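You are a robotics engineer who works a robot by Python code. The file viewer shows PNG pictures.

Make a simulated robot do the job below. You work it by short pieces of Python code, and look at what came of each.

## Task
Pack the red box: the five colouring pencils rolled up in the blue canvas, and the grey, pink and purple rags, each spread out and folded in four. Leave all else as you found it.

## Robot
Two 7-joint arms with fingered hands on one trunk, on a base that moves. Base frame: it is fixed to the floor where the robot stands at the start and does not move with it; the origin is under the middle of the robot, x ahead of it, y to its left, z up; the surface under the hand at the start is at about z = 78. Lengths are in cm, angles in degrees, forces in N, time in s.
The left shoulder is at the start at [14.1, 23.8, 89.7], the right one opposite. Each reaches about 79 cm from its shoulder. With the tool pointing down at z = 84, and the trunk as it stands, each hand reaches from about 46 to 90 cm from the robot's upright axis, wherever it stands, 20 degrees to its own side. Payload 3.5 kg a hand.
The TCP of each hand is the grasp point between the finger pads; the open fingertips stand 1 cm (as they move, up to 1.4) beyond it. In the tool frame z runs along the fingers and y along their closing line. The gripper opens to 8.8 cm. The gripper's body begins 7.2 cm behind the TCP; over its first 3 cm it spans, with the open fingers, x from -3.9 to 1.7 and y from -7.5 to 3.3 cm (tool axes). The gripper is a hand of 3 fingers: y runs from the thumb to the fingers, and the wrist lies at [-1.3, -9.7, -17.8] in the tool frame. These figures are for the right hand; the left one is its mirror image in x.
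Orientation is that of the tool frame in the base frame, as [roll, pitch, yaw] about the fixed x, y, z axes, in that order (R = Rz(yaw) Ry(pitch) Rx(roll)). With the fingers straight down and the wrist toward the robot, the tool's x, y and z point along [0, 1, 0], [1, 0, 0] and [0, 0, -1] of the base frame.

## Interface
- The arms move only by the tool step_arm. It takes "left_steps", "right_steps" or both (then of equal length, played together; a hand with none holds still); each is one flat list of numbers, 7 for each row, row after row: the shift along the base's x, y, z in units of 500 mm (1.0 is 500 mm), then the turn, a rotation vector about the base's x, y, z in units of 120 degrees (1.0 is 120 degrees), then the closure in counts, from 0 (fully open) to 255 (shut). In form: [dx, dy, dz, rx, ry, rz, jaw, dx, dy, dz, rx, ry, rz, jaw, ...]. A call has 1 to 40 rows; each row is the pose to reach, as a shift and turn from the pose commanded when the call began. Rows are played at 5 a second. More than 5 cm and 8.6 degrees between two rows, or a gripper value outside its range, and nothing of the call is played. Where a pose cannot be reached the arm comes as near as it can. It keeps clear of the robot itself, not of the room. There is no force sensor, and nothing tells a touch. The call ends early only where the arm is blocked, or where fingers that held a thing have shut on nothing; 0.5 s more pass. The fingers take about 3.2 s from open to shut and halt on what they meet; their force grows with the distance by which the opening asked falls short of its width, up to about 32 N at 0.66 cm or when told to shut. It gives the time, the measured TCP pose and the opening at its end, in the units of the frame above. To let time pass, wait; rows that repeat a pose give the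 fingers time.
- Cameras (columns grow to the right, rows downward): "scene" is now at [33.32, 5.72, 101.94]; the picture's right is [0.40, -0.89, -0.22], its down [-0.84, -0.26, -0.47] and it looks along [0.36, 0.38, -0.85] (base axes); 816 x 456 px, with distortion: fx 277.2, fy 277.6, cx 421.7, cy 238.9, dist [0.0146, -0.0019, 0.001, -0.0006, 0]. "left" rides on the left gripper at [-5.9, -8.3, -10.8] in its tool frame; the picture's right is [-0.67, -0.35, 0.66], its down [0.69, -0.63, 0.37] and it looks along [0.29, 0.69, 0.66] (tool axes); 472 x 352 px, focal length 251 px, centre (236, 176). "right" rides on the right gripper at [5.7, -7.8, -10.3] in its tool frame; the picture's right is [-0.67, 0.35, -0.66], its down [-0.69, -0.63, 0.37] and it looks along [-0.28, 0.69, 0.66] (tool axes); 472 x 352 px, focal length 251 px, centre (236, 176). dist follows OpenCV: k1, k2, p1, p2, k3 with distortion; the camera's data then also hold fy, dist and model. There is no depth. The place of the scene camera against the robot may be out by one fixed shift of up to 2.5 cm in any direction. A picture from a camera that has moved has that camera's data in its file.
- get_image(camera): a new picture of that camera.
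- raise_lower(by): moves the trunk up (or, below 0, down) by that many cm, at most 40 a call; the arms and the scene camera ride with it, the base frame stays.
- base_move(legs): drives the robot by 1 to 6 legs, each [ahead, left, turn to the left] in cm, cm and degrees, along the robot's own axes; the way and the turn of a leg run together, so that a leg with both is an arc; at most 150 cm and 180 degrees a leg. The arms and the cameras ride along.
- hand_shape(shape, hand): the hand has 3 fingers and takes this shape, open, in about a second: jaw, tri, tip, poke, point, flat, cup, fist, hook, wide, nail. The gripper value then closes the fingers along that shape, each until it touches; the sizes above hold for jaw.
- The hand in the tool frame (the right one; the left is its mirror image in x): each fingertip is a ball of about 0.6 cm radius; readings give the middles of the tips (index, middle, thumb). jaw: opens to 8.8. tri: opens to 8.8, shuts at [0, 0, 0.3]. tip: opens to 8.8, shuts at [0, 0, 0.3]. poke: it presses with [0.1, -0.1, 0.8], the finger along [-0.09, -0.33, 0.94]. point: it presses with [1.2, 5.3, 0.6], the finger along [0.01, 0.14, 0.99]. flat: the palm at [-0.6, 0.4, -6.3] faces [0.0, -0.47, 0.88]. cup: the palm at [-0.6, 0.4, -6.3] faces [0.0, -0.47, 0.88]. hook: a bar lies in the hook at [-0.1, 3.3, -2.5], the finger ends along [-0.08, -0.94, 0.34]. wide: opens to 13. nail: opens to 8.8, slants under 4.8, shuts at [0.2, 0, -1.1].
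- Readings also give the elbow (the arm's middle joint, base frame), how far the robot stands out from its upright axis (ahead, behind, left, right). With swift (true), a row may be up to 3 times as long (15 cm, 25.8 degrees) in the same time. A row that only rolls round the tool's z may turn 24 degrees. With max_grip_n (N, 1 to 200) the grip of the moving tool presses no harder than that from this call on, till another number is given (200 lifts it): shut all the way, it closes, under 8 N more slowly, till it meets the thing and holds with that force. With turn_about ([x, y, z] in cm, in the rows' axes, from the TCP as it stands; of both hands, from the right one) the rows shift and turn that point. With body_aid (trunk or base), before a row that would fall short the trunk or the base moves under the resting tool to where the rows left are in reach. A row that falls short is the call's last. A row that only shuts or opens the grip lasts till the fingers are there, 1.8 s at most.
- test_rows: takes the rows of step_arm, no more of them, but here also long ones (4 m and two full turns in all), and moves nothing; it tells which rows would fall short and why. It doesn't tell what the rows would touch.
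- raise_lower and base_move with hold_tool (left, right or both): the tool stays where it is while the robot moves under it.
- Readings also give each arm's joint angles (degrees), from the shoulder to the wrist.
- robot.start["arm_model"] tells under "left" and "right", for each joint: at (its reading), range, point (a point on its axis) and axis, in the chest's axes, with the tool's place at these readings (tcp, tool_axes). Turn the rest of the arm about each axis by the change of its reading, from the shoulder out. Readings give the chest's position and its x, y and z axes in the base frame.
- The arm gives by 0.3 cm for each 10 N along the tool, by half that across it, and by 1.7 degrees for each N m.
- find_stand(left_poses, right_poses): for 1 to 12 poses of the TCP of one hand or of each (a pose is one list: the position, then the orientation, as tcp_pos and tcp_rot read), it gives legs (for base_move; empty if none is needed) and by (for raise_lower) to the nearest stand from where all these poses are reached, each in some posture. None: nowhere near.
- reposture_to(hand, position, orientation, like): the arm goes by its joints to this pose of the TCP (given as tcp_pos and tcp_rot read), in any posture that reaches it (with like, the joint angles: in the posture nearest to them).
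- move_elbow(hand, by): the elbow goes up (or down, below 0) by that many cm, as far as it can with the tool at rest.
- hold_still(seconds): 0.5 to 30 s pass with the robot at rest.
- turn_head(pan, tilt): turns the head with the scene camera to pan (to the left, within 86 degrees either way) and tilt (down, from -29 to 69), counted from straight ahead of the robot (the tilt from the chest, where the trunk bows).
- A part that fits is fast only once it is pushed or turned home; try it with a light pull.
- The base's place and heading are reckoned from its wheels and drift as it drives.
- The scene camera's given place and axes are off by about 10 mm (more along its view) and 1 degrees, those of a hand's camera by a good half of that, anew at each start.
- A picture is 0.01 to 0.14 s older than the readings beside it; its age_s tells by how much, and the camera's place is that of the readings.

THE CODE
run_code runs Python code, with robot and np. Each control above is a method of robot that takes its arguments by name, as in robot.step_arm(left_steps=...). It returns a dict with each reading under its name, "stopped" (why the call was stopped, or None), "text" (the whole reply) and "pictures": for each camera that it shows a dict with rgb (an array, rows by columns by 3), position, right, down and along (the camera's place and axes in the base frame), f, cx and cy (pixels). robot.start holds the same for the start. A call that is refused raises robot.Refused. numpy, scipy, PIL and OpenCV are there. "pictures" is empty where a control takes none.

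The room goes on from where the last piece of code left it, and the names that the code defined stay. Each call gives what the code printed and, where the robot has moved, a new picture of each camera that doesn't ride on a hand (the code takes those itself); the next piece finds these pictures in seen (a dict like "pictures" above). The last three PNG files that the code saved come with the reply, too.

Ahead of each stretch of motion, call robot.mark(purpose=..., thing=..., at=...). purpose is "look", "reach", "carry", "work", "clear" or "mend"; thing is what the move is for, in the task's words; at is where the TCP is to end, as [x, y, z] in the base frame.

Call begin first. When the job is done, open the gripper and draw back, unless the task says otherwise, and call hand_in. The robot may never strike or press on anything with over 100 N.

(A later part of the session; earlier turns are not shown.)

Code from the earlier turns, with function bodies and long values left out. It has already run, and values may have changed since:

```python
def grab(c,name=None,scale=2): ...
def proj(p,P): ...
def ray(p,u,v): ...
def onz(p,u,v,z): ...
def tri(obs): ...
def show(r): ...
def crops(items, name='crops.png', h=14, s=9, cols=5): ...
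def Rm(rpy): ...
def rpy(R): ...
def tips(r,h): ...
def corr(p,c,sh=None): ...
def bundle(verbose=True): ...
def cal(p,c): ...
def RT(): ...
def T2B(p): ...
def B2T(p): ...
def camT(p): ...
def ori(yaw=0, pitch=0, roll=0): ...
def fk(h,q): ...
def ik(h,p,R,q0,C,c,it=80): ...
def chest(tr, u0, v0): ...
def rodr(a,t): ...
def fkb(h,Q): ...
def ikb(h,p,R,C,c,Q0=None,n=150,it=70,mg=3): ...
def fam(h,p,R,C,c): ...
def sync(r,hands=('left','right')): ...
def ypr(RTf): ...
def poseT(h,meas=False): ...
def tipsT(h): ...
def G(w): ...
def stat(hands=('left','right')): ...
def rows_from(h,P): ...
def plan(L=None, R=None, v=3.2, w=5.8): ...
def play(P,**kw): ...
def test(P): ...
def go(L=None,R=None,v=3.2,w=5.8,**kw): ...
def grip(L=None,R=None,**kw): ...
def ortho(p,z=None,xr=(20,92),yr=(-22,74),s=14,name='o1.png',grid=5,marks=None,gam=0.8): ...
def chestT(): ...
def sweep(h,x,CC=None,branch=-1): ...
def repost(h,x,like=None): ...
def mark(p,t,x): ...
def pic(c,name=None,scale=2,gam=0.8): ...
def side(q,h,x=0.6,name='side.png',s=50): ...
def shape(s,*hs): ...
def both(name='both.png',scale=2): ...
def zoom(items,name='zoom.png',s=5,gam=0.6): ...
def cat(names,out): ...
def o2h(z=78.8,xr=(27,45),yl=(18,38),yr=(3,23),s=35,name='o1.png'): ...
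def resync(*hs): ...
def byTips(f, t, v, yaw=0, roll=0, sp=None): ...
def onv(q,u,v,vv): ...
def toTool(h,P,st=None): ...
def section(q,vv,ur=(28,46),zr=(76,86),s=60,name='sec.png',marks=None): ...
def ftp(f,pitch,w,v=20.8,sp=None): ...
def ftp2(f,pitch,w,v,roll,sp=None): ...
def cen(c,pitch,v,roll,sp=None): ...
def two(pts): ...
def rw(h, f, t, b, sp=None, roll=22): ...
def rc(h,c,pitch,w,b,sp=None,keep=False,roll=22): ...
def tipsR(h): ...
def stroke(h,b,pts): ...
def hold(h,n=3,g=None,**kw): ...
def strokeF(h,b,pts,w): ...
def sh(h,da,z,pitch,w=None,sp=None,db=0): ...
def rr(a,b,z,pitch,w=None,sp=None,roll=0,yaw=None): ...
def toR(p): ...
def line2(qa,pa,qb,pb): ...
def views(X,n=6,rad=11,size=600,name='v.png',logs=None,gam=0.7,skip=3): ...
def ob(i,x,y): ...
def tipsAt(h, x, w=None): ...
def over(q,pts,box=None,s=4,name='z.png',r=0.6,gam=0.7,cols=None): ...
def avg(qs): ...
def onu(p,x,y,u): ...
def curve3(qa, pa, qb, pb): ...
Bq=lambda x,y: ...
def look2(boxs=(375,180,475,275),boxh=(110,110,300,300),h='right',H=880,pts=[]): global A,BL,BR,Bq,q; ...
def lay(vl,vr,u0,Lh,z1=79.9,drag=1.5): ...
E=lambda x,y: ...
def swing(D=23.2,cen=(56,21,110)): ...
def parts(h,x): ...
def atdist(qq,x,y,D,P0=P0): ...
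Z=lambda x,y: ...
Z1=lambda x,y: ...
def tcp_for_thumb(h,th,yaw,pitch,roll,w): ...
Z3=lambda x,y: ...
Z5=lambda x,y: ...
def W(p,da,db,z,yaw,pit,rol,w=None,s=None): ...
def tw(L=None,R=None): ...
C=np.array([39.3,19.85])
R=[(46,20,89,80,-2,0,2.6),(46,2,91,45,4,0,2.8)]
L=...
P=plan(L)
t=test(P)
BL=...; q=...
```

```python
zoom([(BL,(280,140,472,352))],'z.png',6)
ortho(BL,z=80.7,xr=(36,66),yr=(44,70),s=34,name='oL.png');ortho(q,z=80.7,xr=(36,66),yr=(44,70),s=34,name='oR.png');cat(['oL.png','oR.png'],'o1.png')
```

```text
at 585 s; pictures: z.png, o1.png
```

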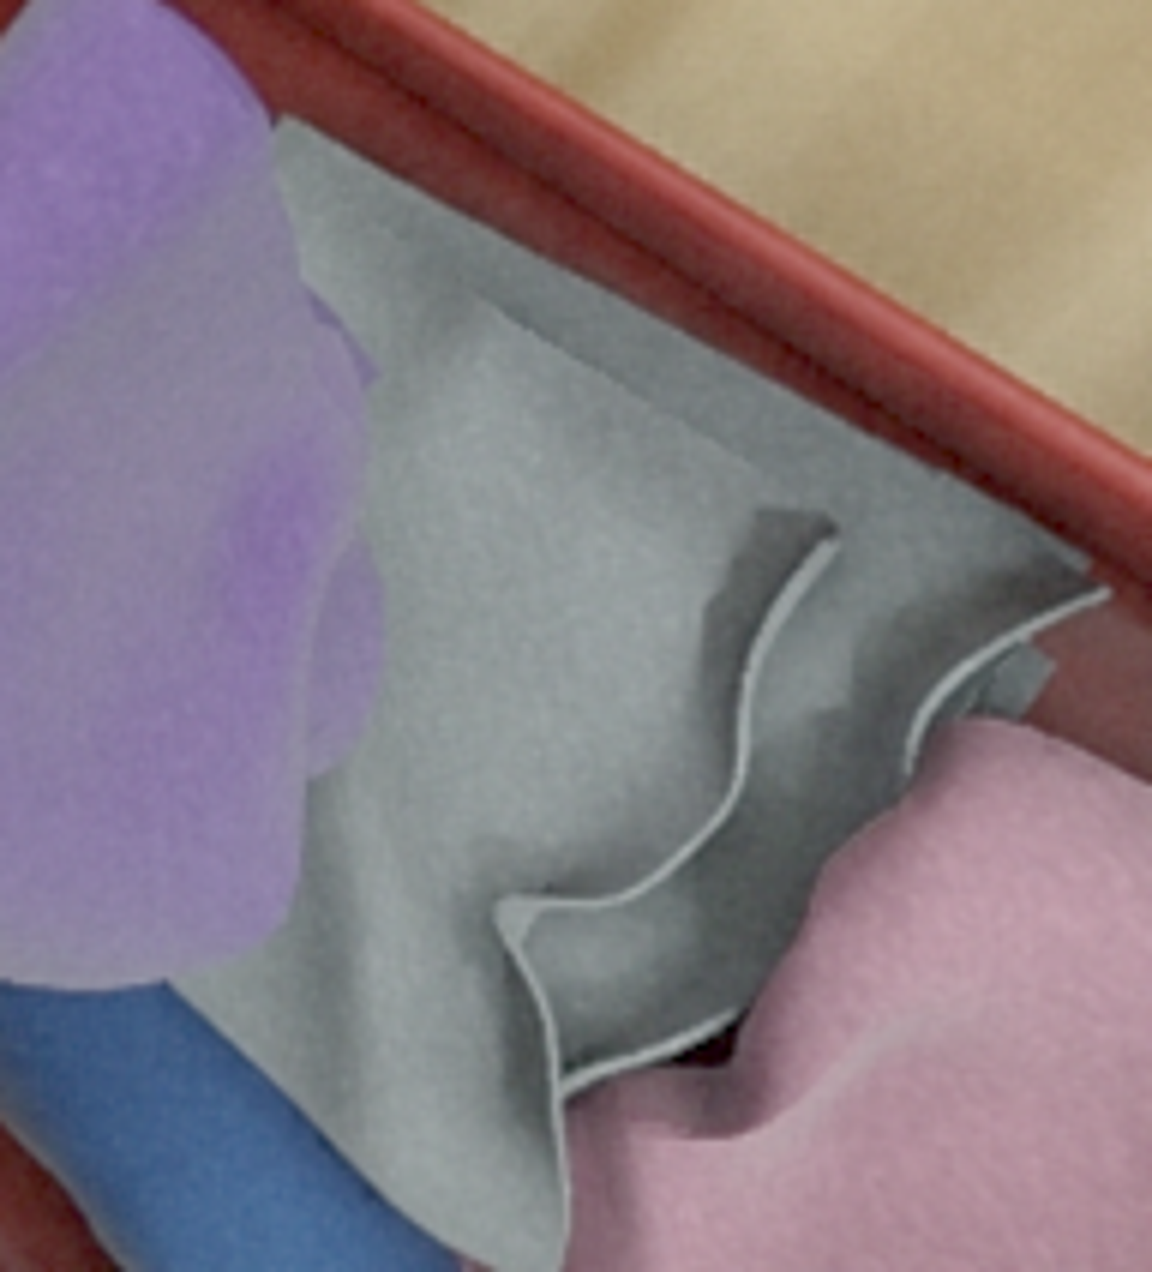

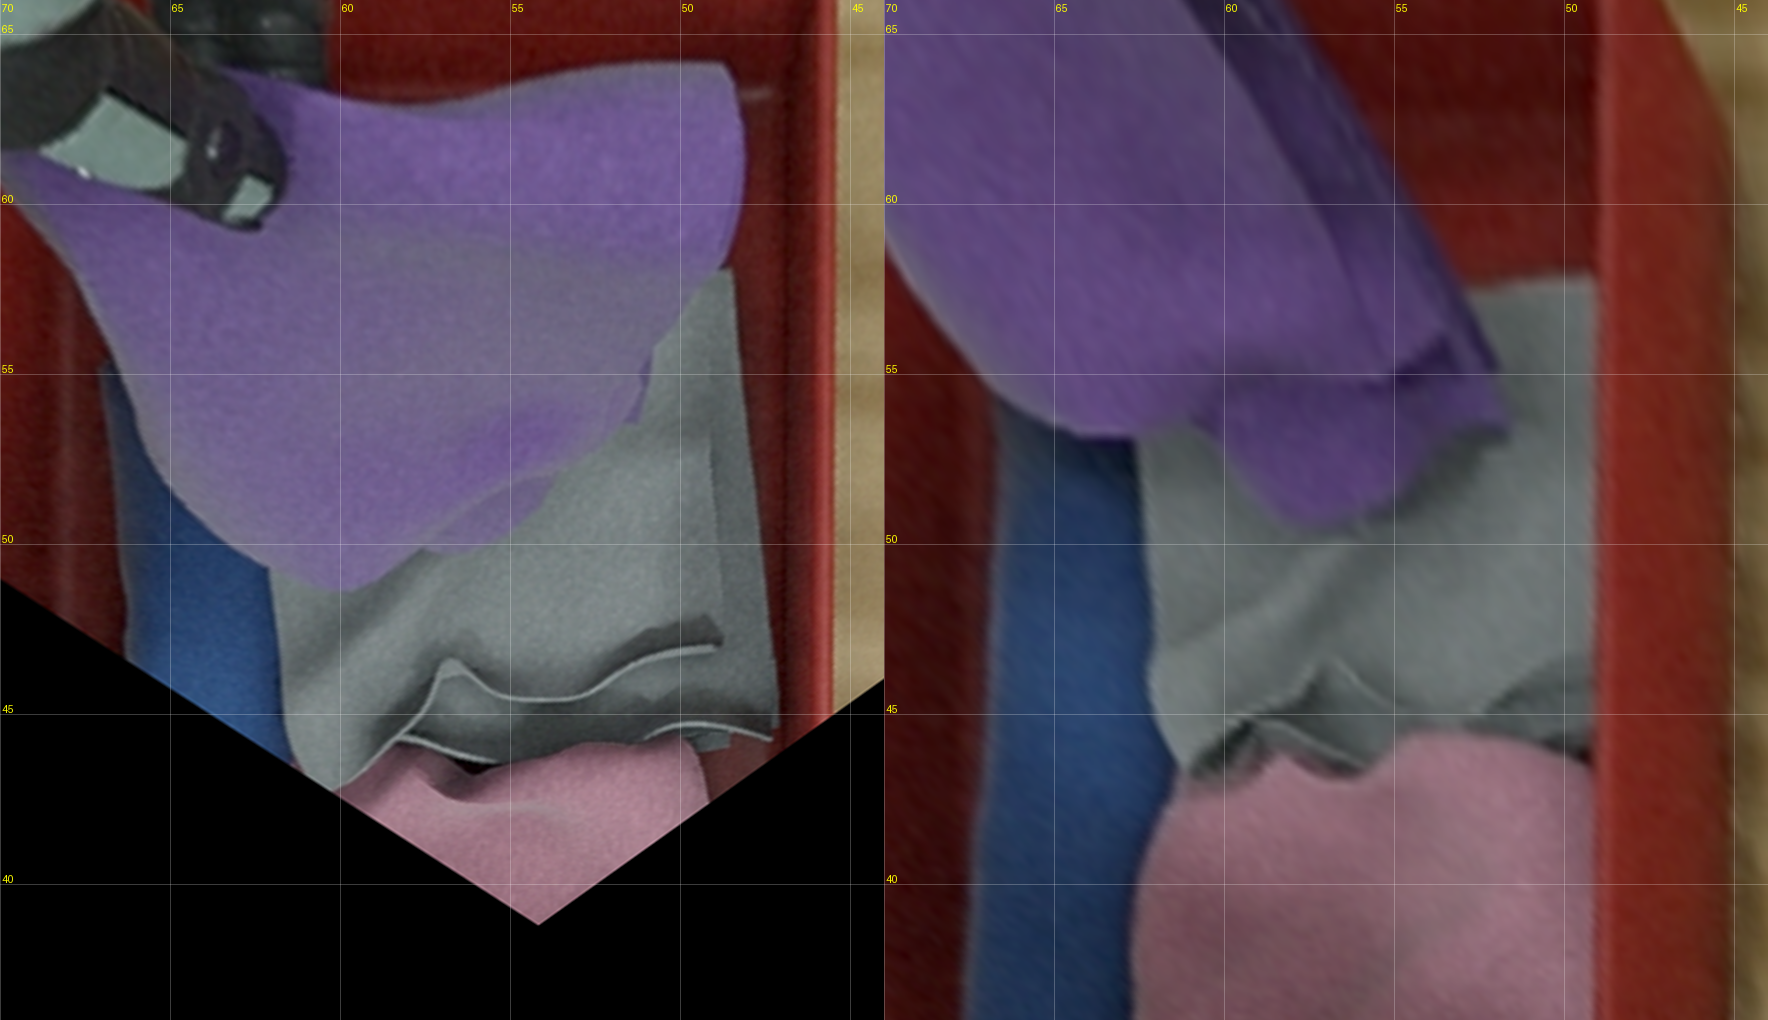

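```python
for yw,pit,rol in((30,5,10),(45,5,5),(60,10,0),(45,15,10),(20,5,20),(0,0,25),(70,10,0)):
    R=[(46,20,92,45,5,0),(50,40,91,yw,pit,rol),(53,52,87,yw,pit,rol),(53,52,81.3,yw,pit,rol),(45,52,81.5,yw,pit,rol)]
    Lw=[(53.5,57,99,-8,-14,0),(54,62,102,-8,-14,0),(54,68,103,-8,-14,0),(54,68,103,-8,-14,0),(54,68,103,-8,-14,0)]
    print(yw,pit,rol,tw(Lw,R)[:230].strip());print('   ',parts('right',R[3]))
print(tri([(q,150+500/6,150+825/6),(BL,280+500/6,140+905/6)]))
print(tri([(q,150+735/6,150+660/6),(BL,280+375/6,140+380/6)]))
print(tri([(q,150+610/6,150+305/6),(BL,292,135)]))
print(tri([(q,150+530/6,150+725/6),(BL,280+350/6,140+740/6)]))
print(tri([(q,150+380/6,150+670/6),(BL,280+270/6,140+940/6)]))
```

```text
30 5 10 right hand would fall short: row 3, 4, 5 (row 3: the arm would meet the robot's body; short by 6.9 cm and 0.0 degrees; no clear posture reaches the last pose from here; it does with the base 7.1 cm ahead and 7.1 to the left; with
    {'cam': [43.5, 50.9, 91.7], 'wrist': [45.5, 42.6, 97.7], 'b1': [57.9, 49.0, 88.0], 'b2': [48.6, 43.6, 87.0], 'b3': [45.8, 48.3, 88.0], 'thb': [47.1, 49.9, 86.1], 'pip': [58.8, 52.3, 85.4]}
45 5 5 right hand would fall short: row 3, 4, 5 (row 3: the arm would meet the robot's body; short by 7.3 cm and 0.0 degrees; no clear posture reaches the last pose from here; it does with the base 7.1 cm ahead and 7.1 to the left; with
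    {'cam': [43.5, 49.2, 91.3], 'wrist': [47.1, 42.1, 98.0], 'b1': [58.1, 50.7, 88.4], 'b2': [50.5, 43.1, 87.5], 'b3': [46.5, 47.0, 87.9], 'thb': [47.6, 48.8, 85.9], 'pip': [58.3, 54.0, 85.6]}
60 10 0 right hand would fall short: row 3, 4, 5 (row 3: the arm is stretched; short by 6.5 cm and 0.0 degrees; no clear posture reaches the last pose from here; it does with the base 7.1 cm ahead and 7.1 to the left; with body_aid the ro
    {'cam': [43.3, 46.6, 90.1], 'wrist': [47.8, 40.4, 97.1], 'b1': [57.4, 51.8, 89.0], 'b2': [52.1, 42.6, 87.1], 'b3': [47.2, 45.4, 87.1], 'thb': [48.0, 47.4, 85.2], 'pip': [57.1, 55.1, 86.2]}
45 15 10 right hand would fall short: row 3, 4, 5 (row 3: the arm is stretched; short by 4.6 cm and 0.0 degrees; the last pose is in reach with the trunk moved by -10.0 cm; with body_aid the robot looks for a place from which the rows are
    {'cam': [42.9, 47.3, 90.0], 'wrist': [46.3, 39.1, 95.5], 'b1': [57.7, 49.5, 88.3], 'b2': [50.3, 42.1, 85.6], 'b3': [46.2, 45.8, 86.5], 'thb': [47.4, 47.9, 84.9], 'pip': [58.0, 53.2, 86.2]}
20 5 20 right hand would fall short: row 3, 4, 5 (row 3: the arm would meet the robot's body; short by 5.6 cm and 0.0 degrees; no clear posture reaches the last pose from here; it does with the base 7.1 cm ahead and 7.1 to the left; with
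    {'cam': [44.1, 50.7, 92.2], 'wrist': [45.1, 41.3, 96.7], 'b1': [57.7, 47.2, 87.0], 'b2': [47.6, 43.5, 86.1], 'b3': [45.7, 48.4, 88.0], 'thb': [47.2, 50.1, 86.2], 'pip': [59.0, 50.7, 84.8]}
0 0 25 right hand would fall short: row 3, 4, 5 (row 3: the arm would meet the robot's body; short by 6.2 cm and 0.0 degrees; no clear posture reaches the last pose from here; it does with the base 7.1 cm ahead and 7.1 to the left; with
    {'cam': [45.2, 52.8, 93.0], 'wrist': [43.3, 43.3, 96.9], 'b1': [56.3, 45.4, 86.2], 'b2': [45.5, 45.4, 86.2], 'b3': [45.5, 50.5, 88.5], 'thb': [47.3, 51.7, 86.7], 'pip': [58.5, 48.5, 84.1]}
70 10 0 right hand would fall short: row 3, 4, 5 (row 3: the arm is stretched; short by 7.6 cm and 0.0 degrees; the last pose is in reach with the trunk moved by -10.0 cm; with body_aid the robot looks for a place from which the rows are
    {'cam': [44.4, 45.1, 90.1], 'wrist': [49.9, 39.7, 97.1], 'b1': [57.3, 52.5, 89.0], 'b2': [53.7, 42.6, 87.1], 'b3': [48.4, 44.5, 87.1], 'thb': [48.9, 46.6, 85.2], 'pip': [56.5, 55.8, 86.2]}
(array([46.57, 56.8 , 80.67]), [0.03606347447204409, 0.03606347447204293])
(array([53.45, 51.42, 80.93]), [0.05596363482030105, 0.055963634820320074])
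(array([54.57, 49.55, 96.5 ]), [0.19657080520199943, 0.19657080520197226])
(array([49.59, 56.3 , 82.27]), [0.14436202168352222, 0.1443620216835136])
(array([48.17, 58.1 , 86.96]), [0.14381210255365157, 0.14381210255366303])
at 586 s; pictures: scene
```

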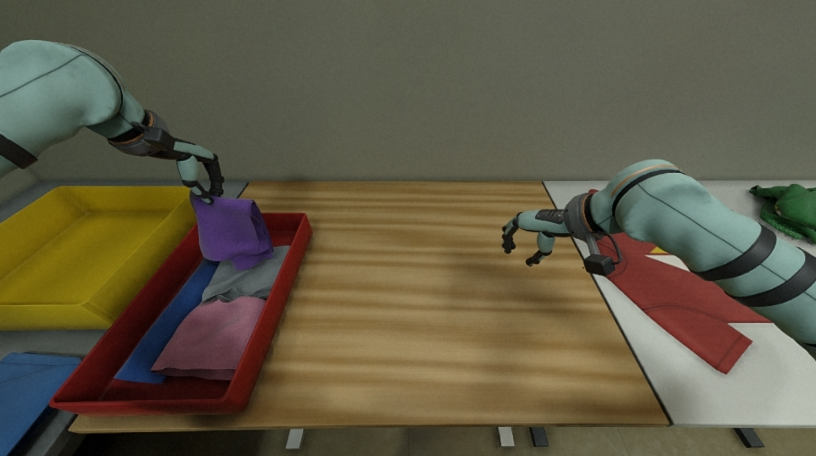

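```python
for e in ((35,55.6,97.5,-14,-14,0,None,2.2),(35.5,56,97.5,-14,-18,0,None,2.2),(36,56,97,-16,-20,0,None,2.2)):
    L=[(45,55.5,99.3,-11,-14,0,None,2.6),e]
    P=plan(L);t=test(P);print(t[:200])
    if t.startswith('every'):break
print(tw([L[0],e,(33,55.6,94,-14,-15,0),(33.5,55.6,91,-10,-15,0),(38,55.5,87,-5,-17,0),(41.5,55.3,83,0,-18,0)]))
if t.startswith('every'):
    mark('carry','purple rag',L[-1]);play(P)
    stat(['left']);q=pic('scene');BL,BR=both('b.png')
    zoom([(q,(30,210,290,440))],'z.png',5)
    ortho(BL,z=80.7,xr=(22,52),yr=(44,70),s=34,name='oL.png');ortho(q,z=80.7,xr=(22,52),yr=(44,70),s=34,name='oR.png');cat(['oL.png','oR.png'],'o1.png')
```

```text
every row is in reach
left fingertips at the last pose, as now bent (base frame): [[23.2, 61.6, 97.0], [23.3, 62.6, 97.0], [22.1, 61.9, 97.6]]
every row is in reach

left meas [ 35.    55.61  97.49 -13.98 -13.9    0.1 ] cmd [ 35.   55.6  97.5 -14.  -14.    0. ] w 0.62 q [ 48. 111. -37. 125. 117. -68.  42.] elb [  5.  72. 122.]
t 588.2 trunk [-19.4, 26.0] stopped None
at 589 s; pictures: scene, b.png, z.png, o1.png
```

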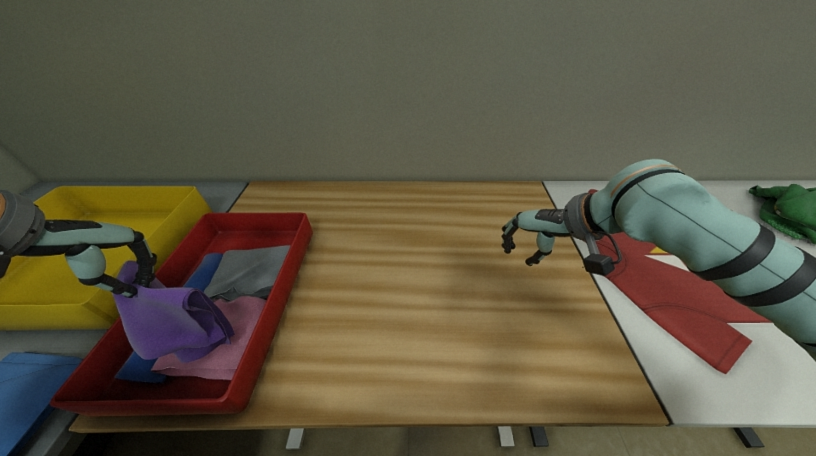

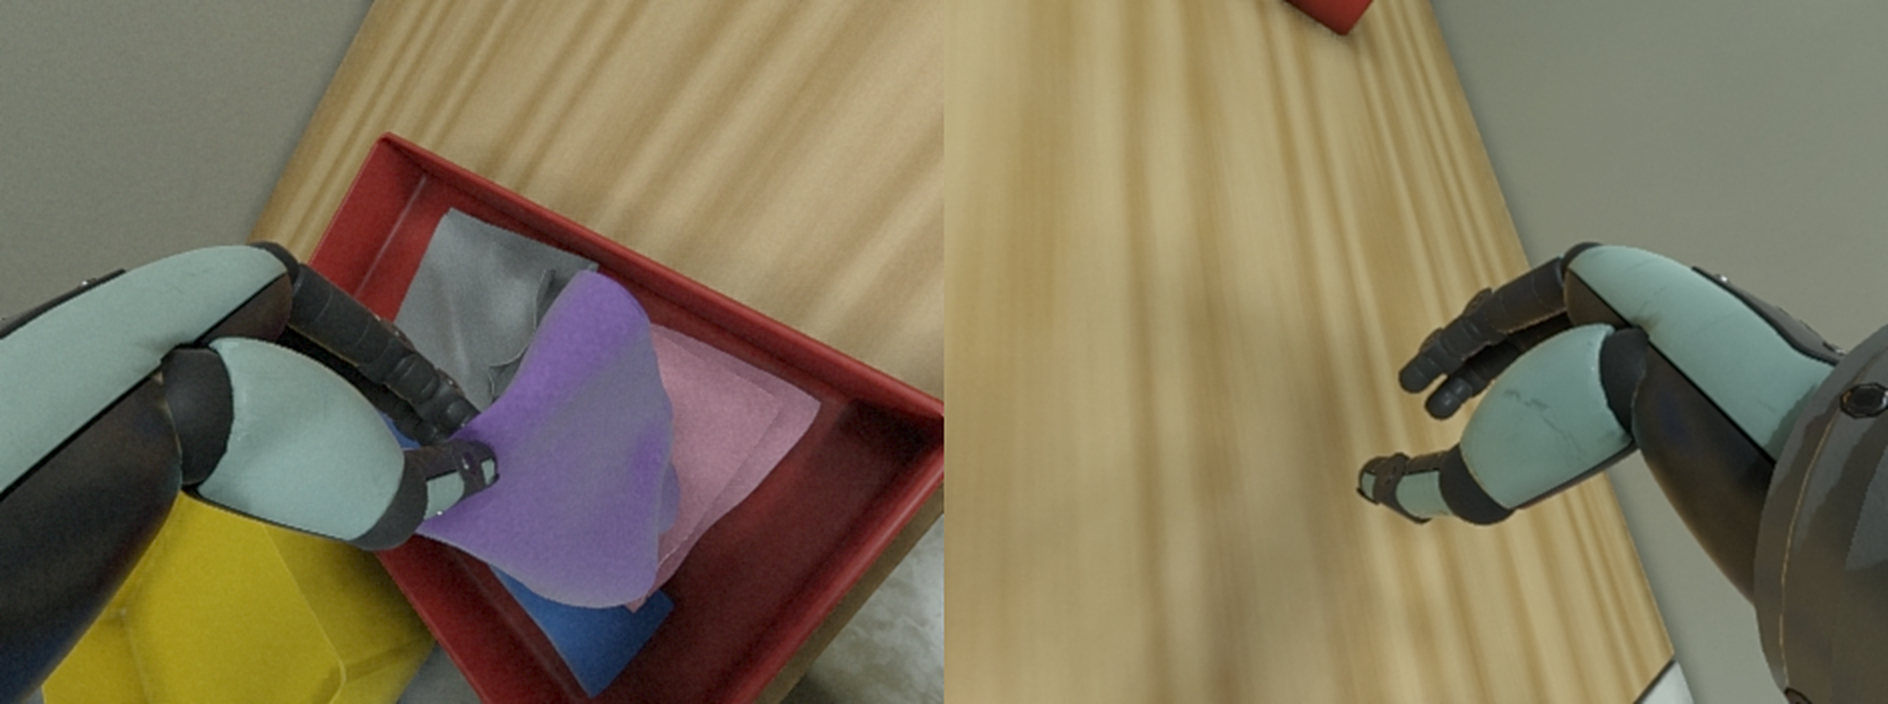

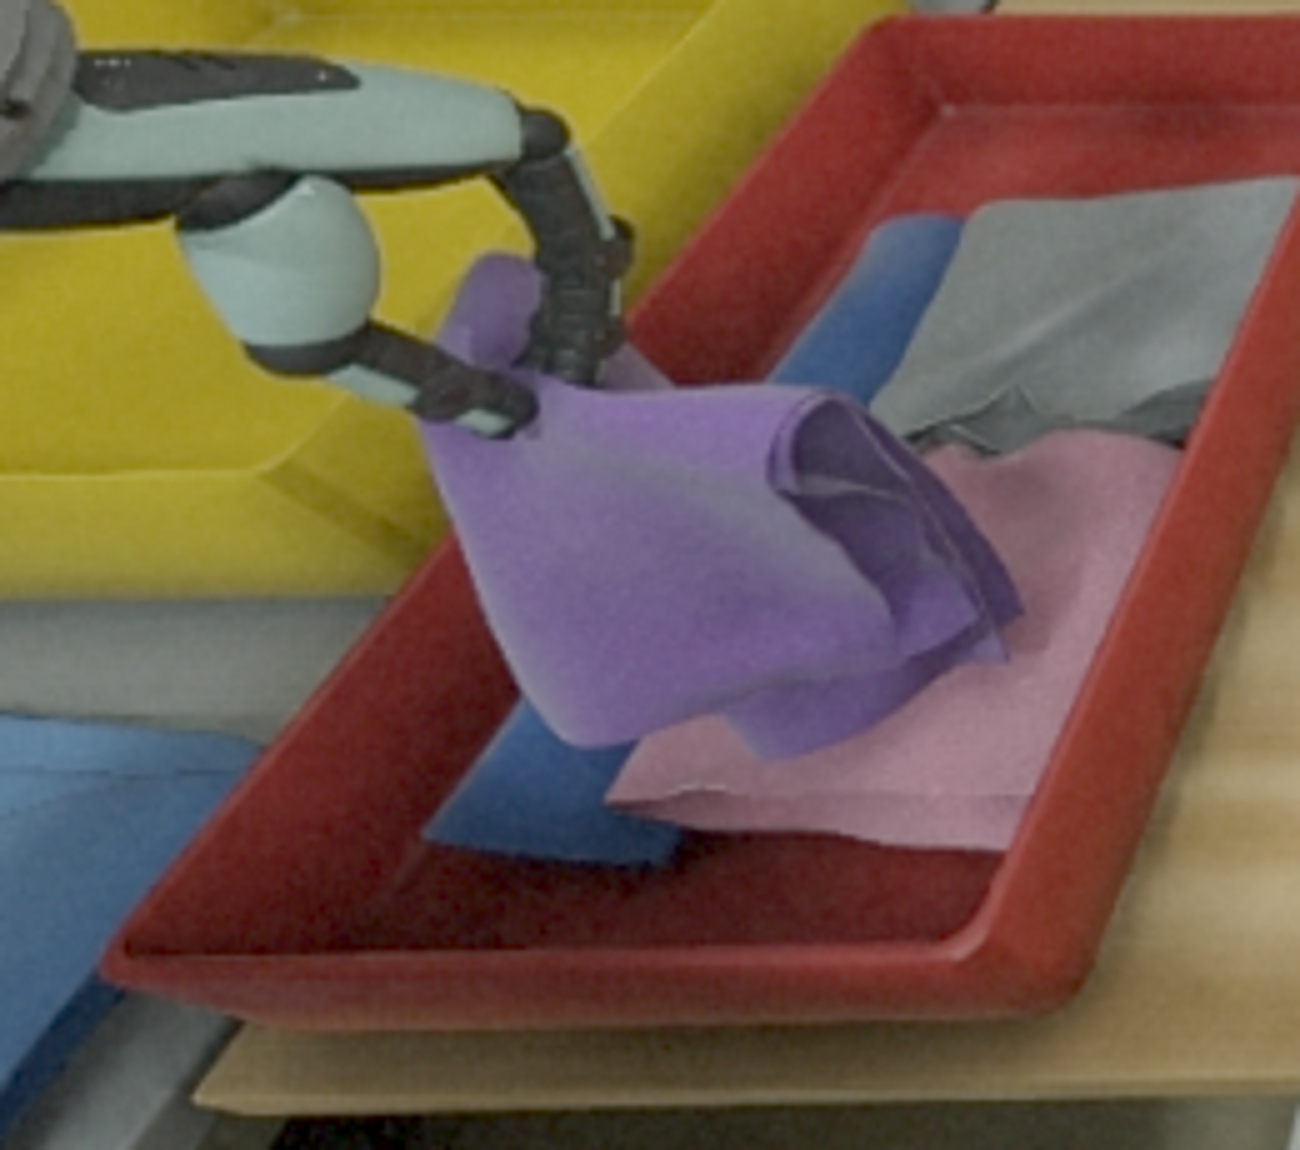

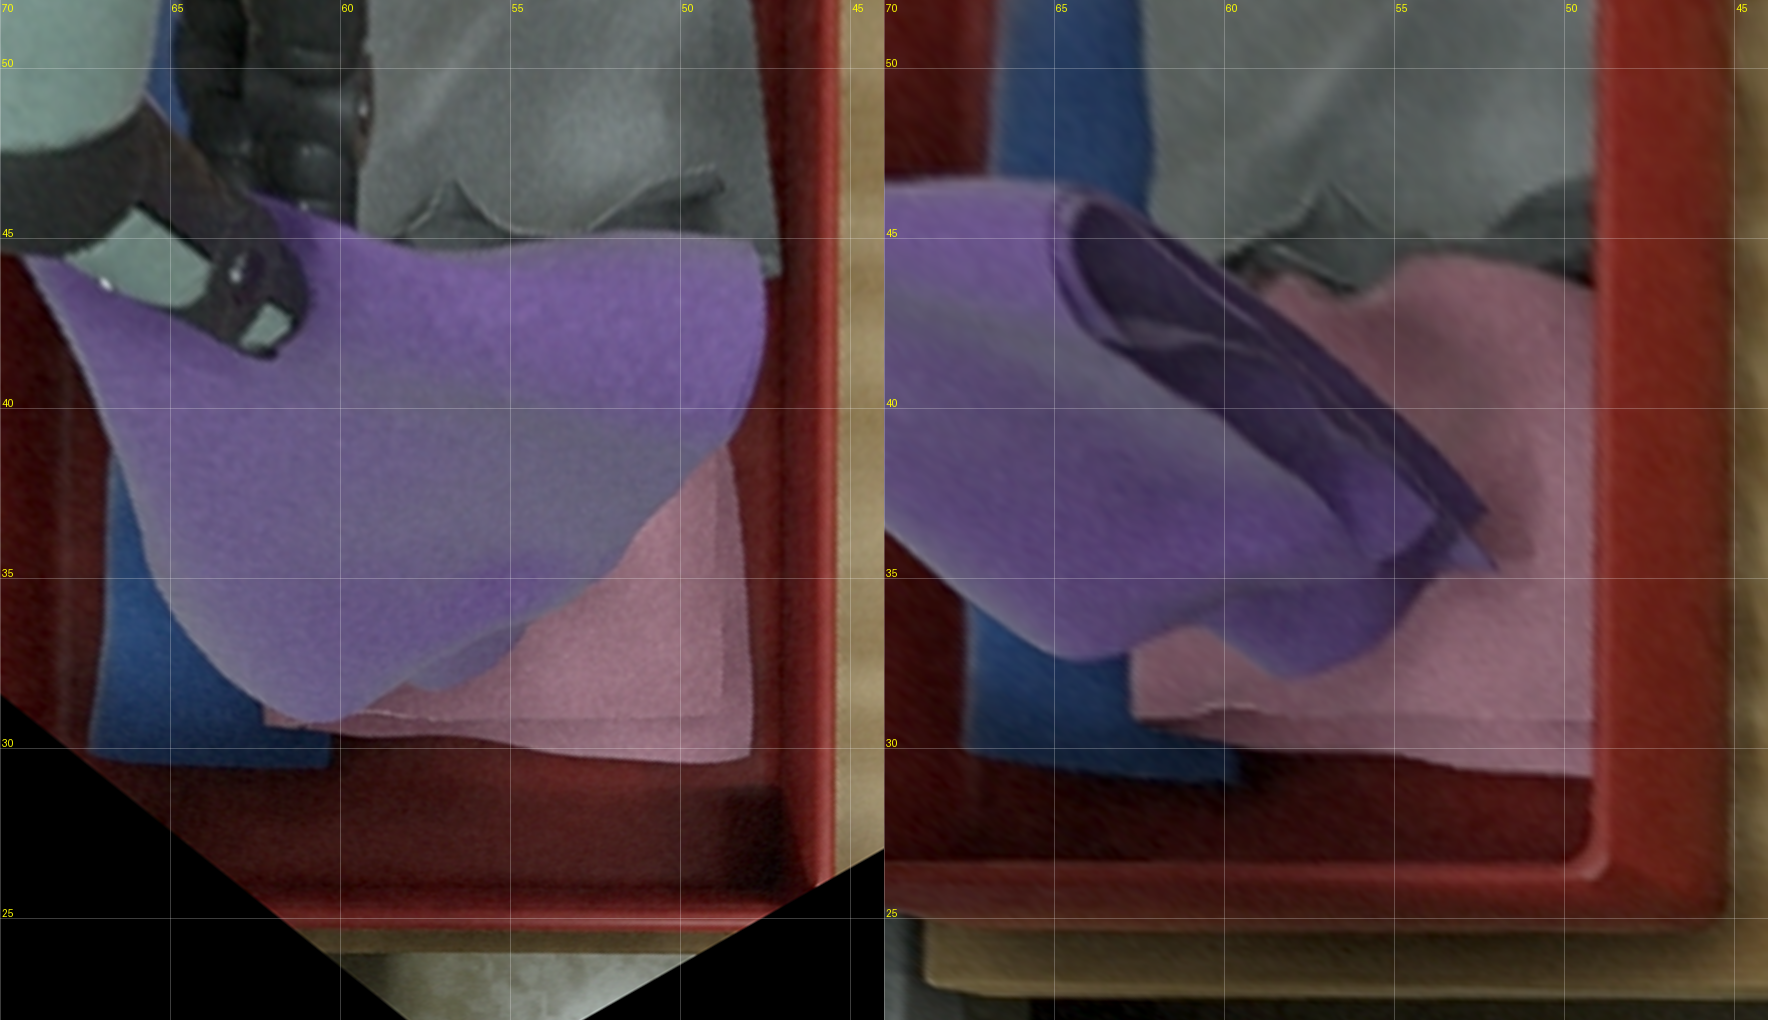

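```python
L=[(33.6,55.3,95,-9,-17,0,None,1.5),(33.6,55.2,92.3,-7,-19,0,None,1.3)]
P=plan(L);t=test(P);print(t[:200])
if t.startswith('every'):
    mark('carry','purple rag',L[-1]);play(P)
    stat(['left']);q=pic('scene');BL,BR=both('b.png')
    zoom([(q,(30,210,290,440))],'z.png',5)
    ortho(BL,z=80.7,xr=(22,52),yr=(44,70),s=34,name='oL.png');ortho(q,z=80.7,xr=(22,52),yr=(44,70),s=34,name='oR.png');cat(['oL.png','oR.png'],'o1.png')
```

```text
every row is in reach
left fingertips at the last pose, as now bent (base frame): [[21.9, 61.0, 91.8], [21.8, 62.0, 91.8], [20.8, 61.2, 92.4]]
left meas [ 33.54  55.2   92.32  -7.3  -19.    -0.  ] cmd [ 33.6  55.2  92.3  -7.  -19.    0. ] w 0.62 q [ 45. 106. -40. 127. 108. -72.  56.] elb [  7.  72. 119.]
t 590.5 trunk [-19.4, 26.0] stopped None
at 591 s; pictures: scene, b.png, z.png, o1.png
```

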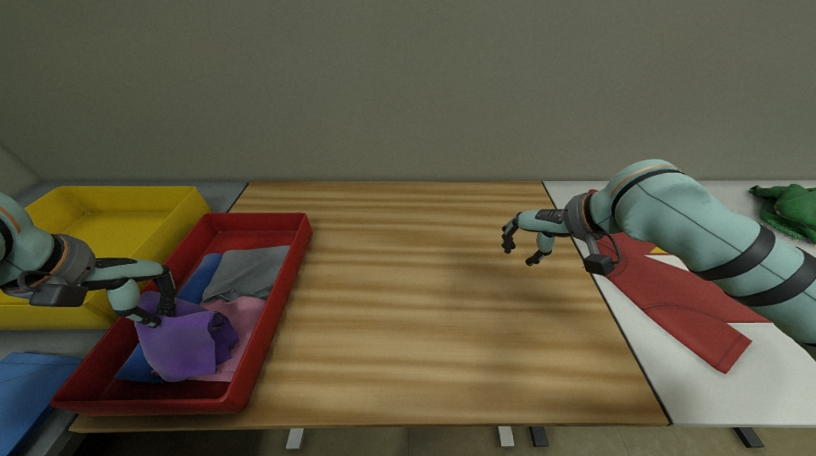

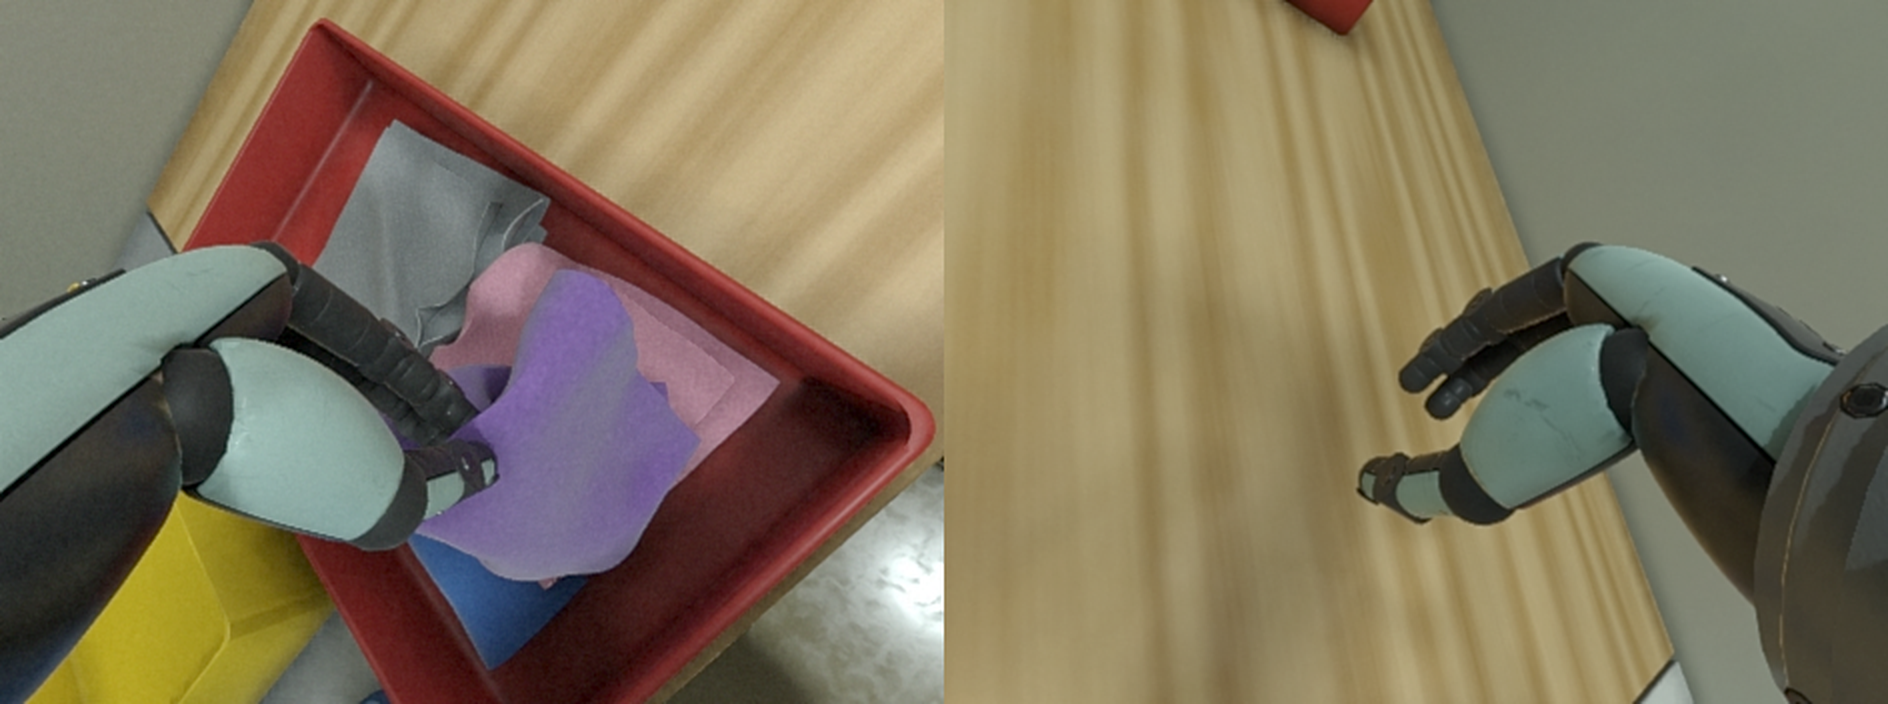

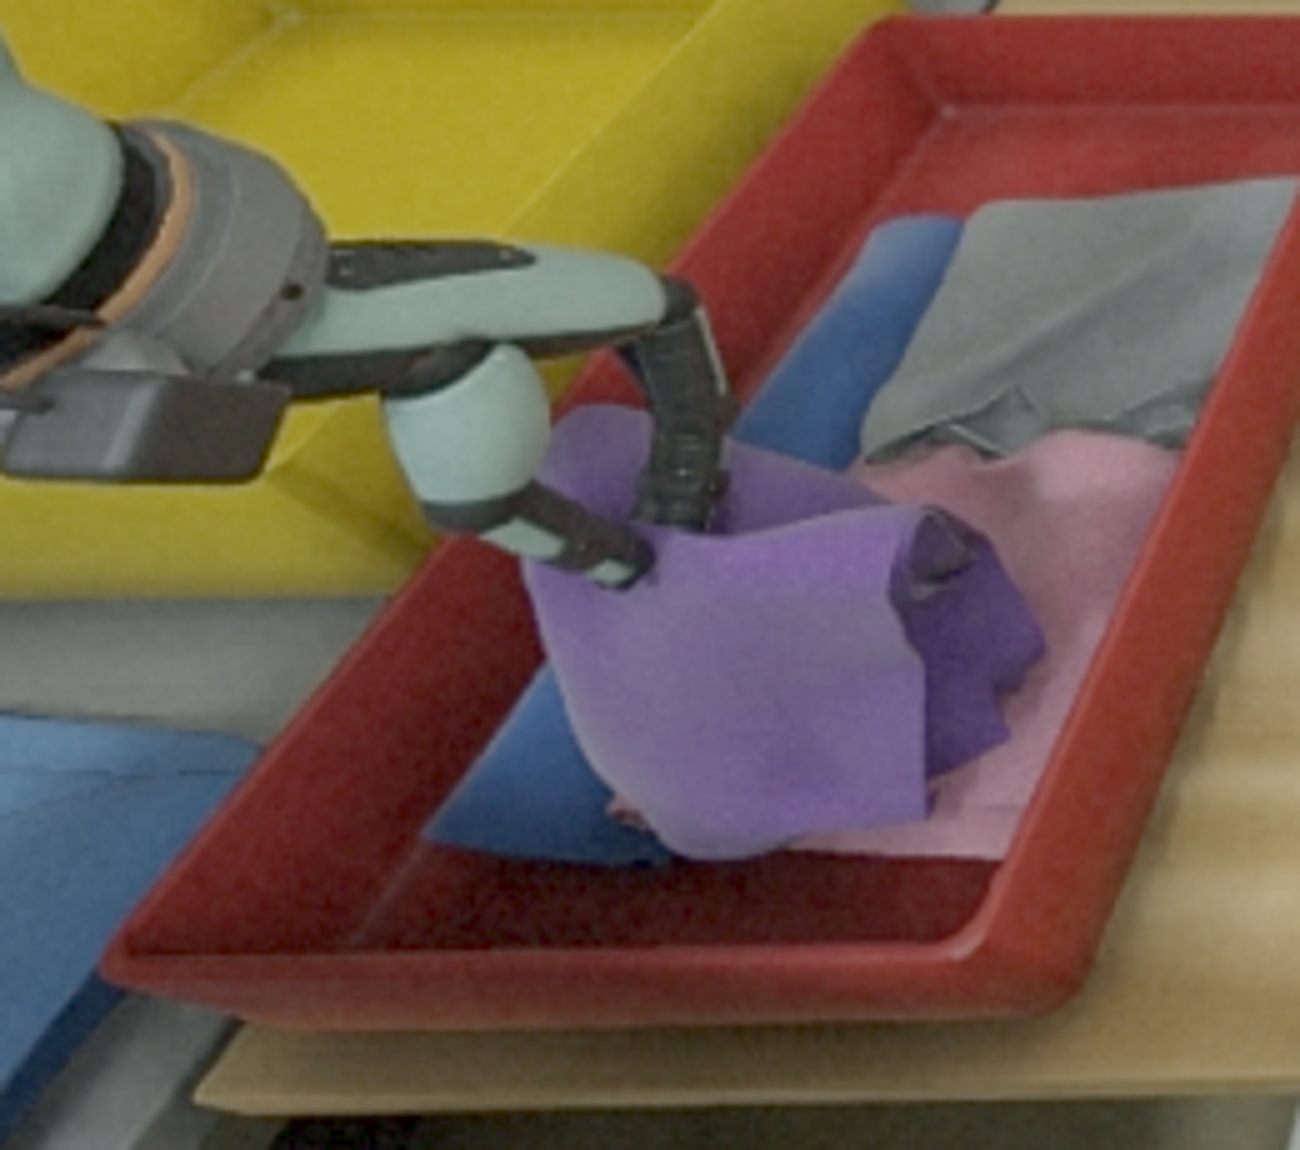

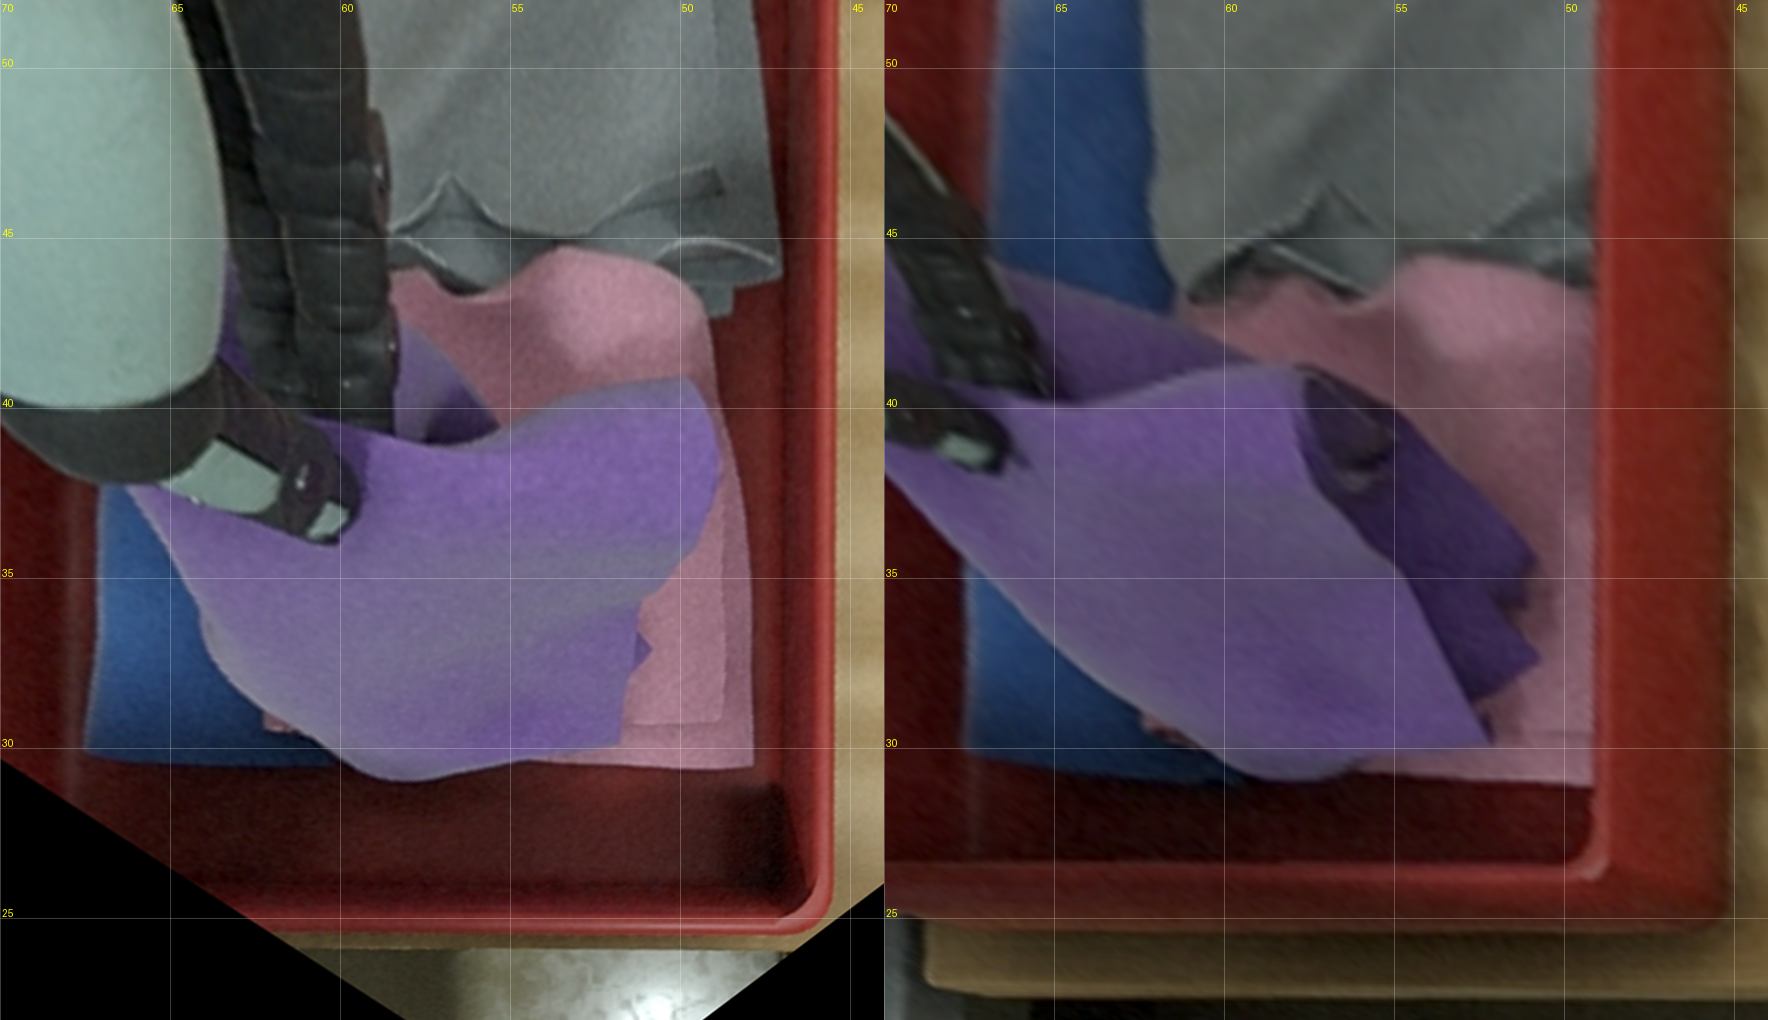

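```python
L=[(35.5,55.3,97,-7,-16,0,None,1.8),(44,55.4,99.3,-5,0,0,None,2.6),(57,55.5,98.5,-2,22,0,None,2.6)]
P=plan(L);t=test(P);print(t[:200])
if t.startswith('every'):
    mark('mend','purple rag',L[-1]);play(P)
    stat(['left']);q=pic('scene');BL,BR=both('b.png')
    zoom([(q,(130,150,330,400))],'z.png',5)
```

```text
every row is in reach
left fingertips at the last pose, as now bent (base frame): [[44.9, 66.3, 98.5], [44.7, 67.3, 98.5], [43.7, 66.3, 98.3]]
left meas [57.   55.54 98.48 -2.1  21.9   0.  ] cmd [57.  55.5 98.5 -2.  22.   0. ] w 0.59 q [ 51.  78. -33. 102.  64. -55.  58.] elb [ 16.  70. 109.]
t 593.6 trunk [-19.4, 26.0] stopped None
at 594 s; pictures: scene, b.png, z.png
```

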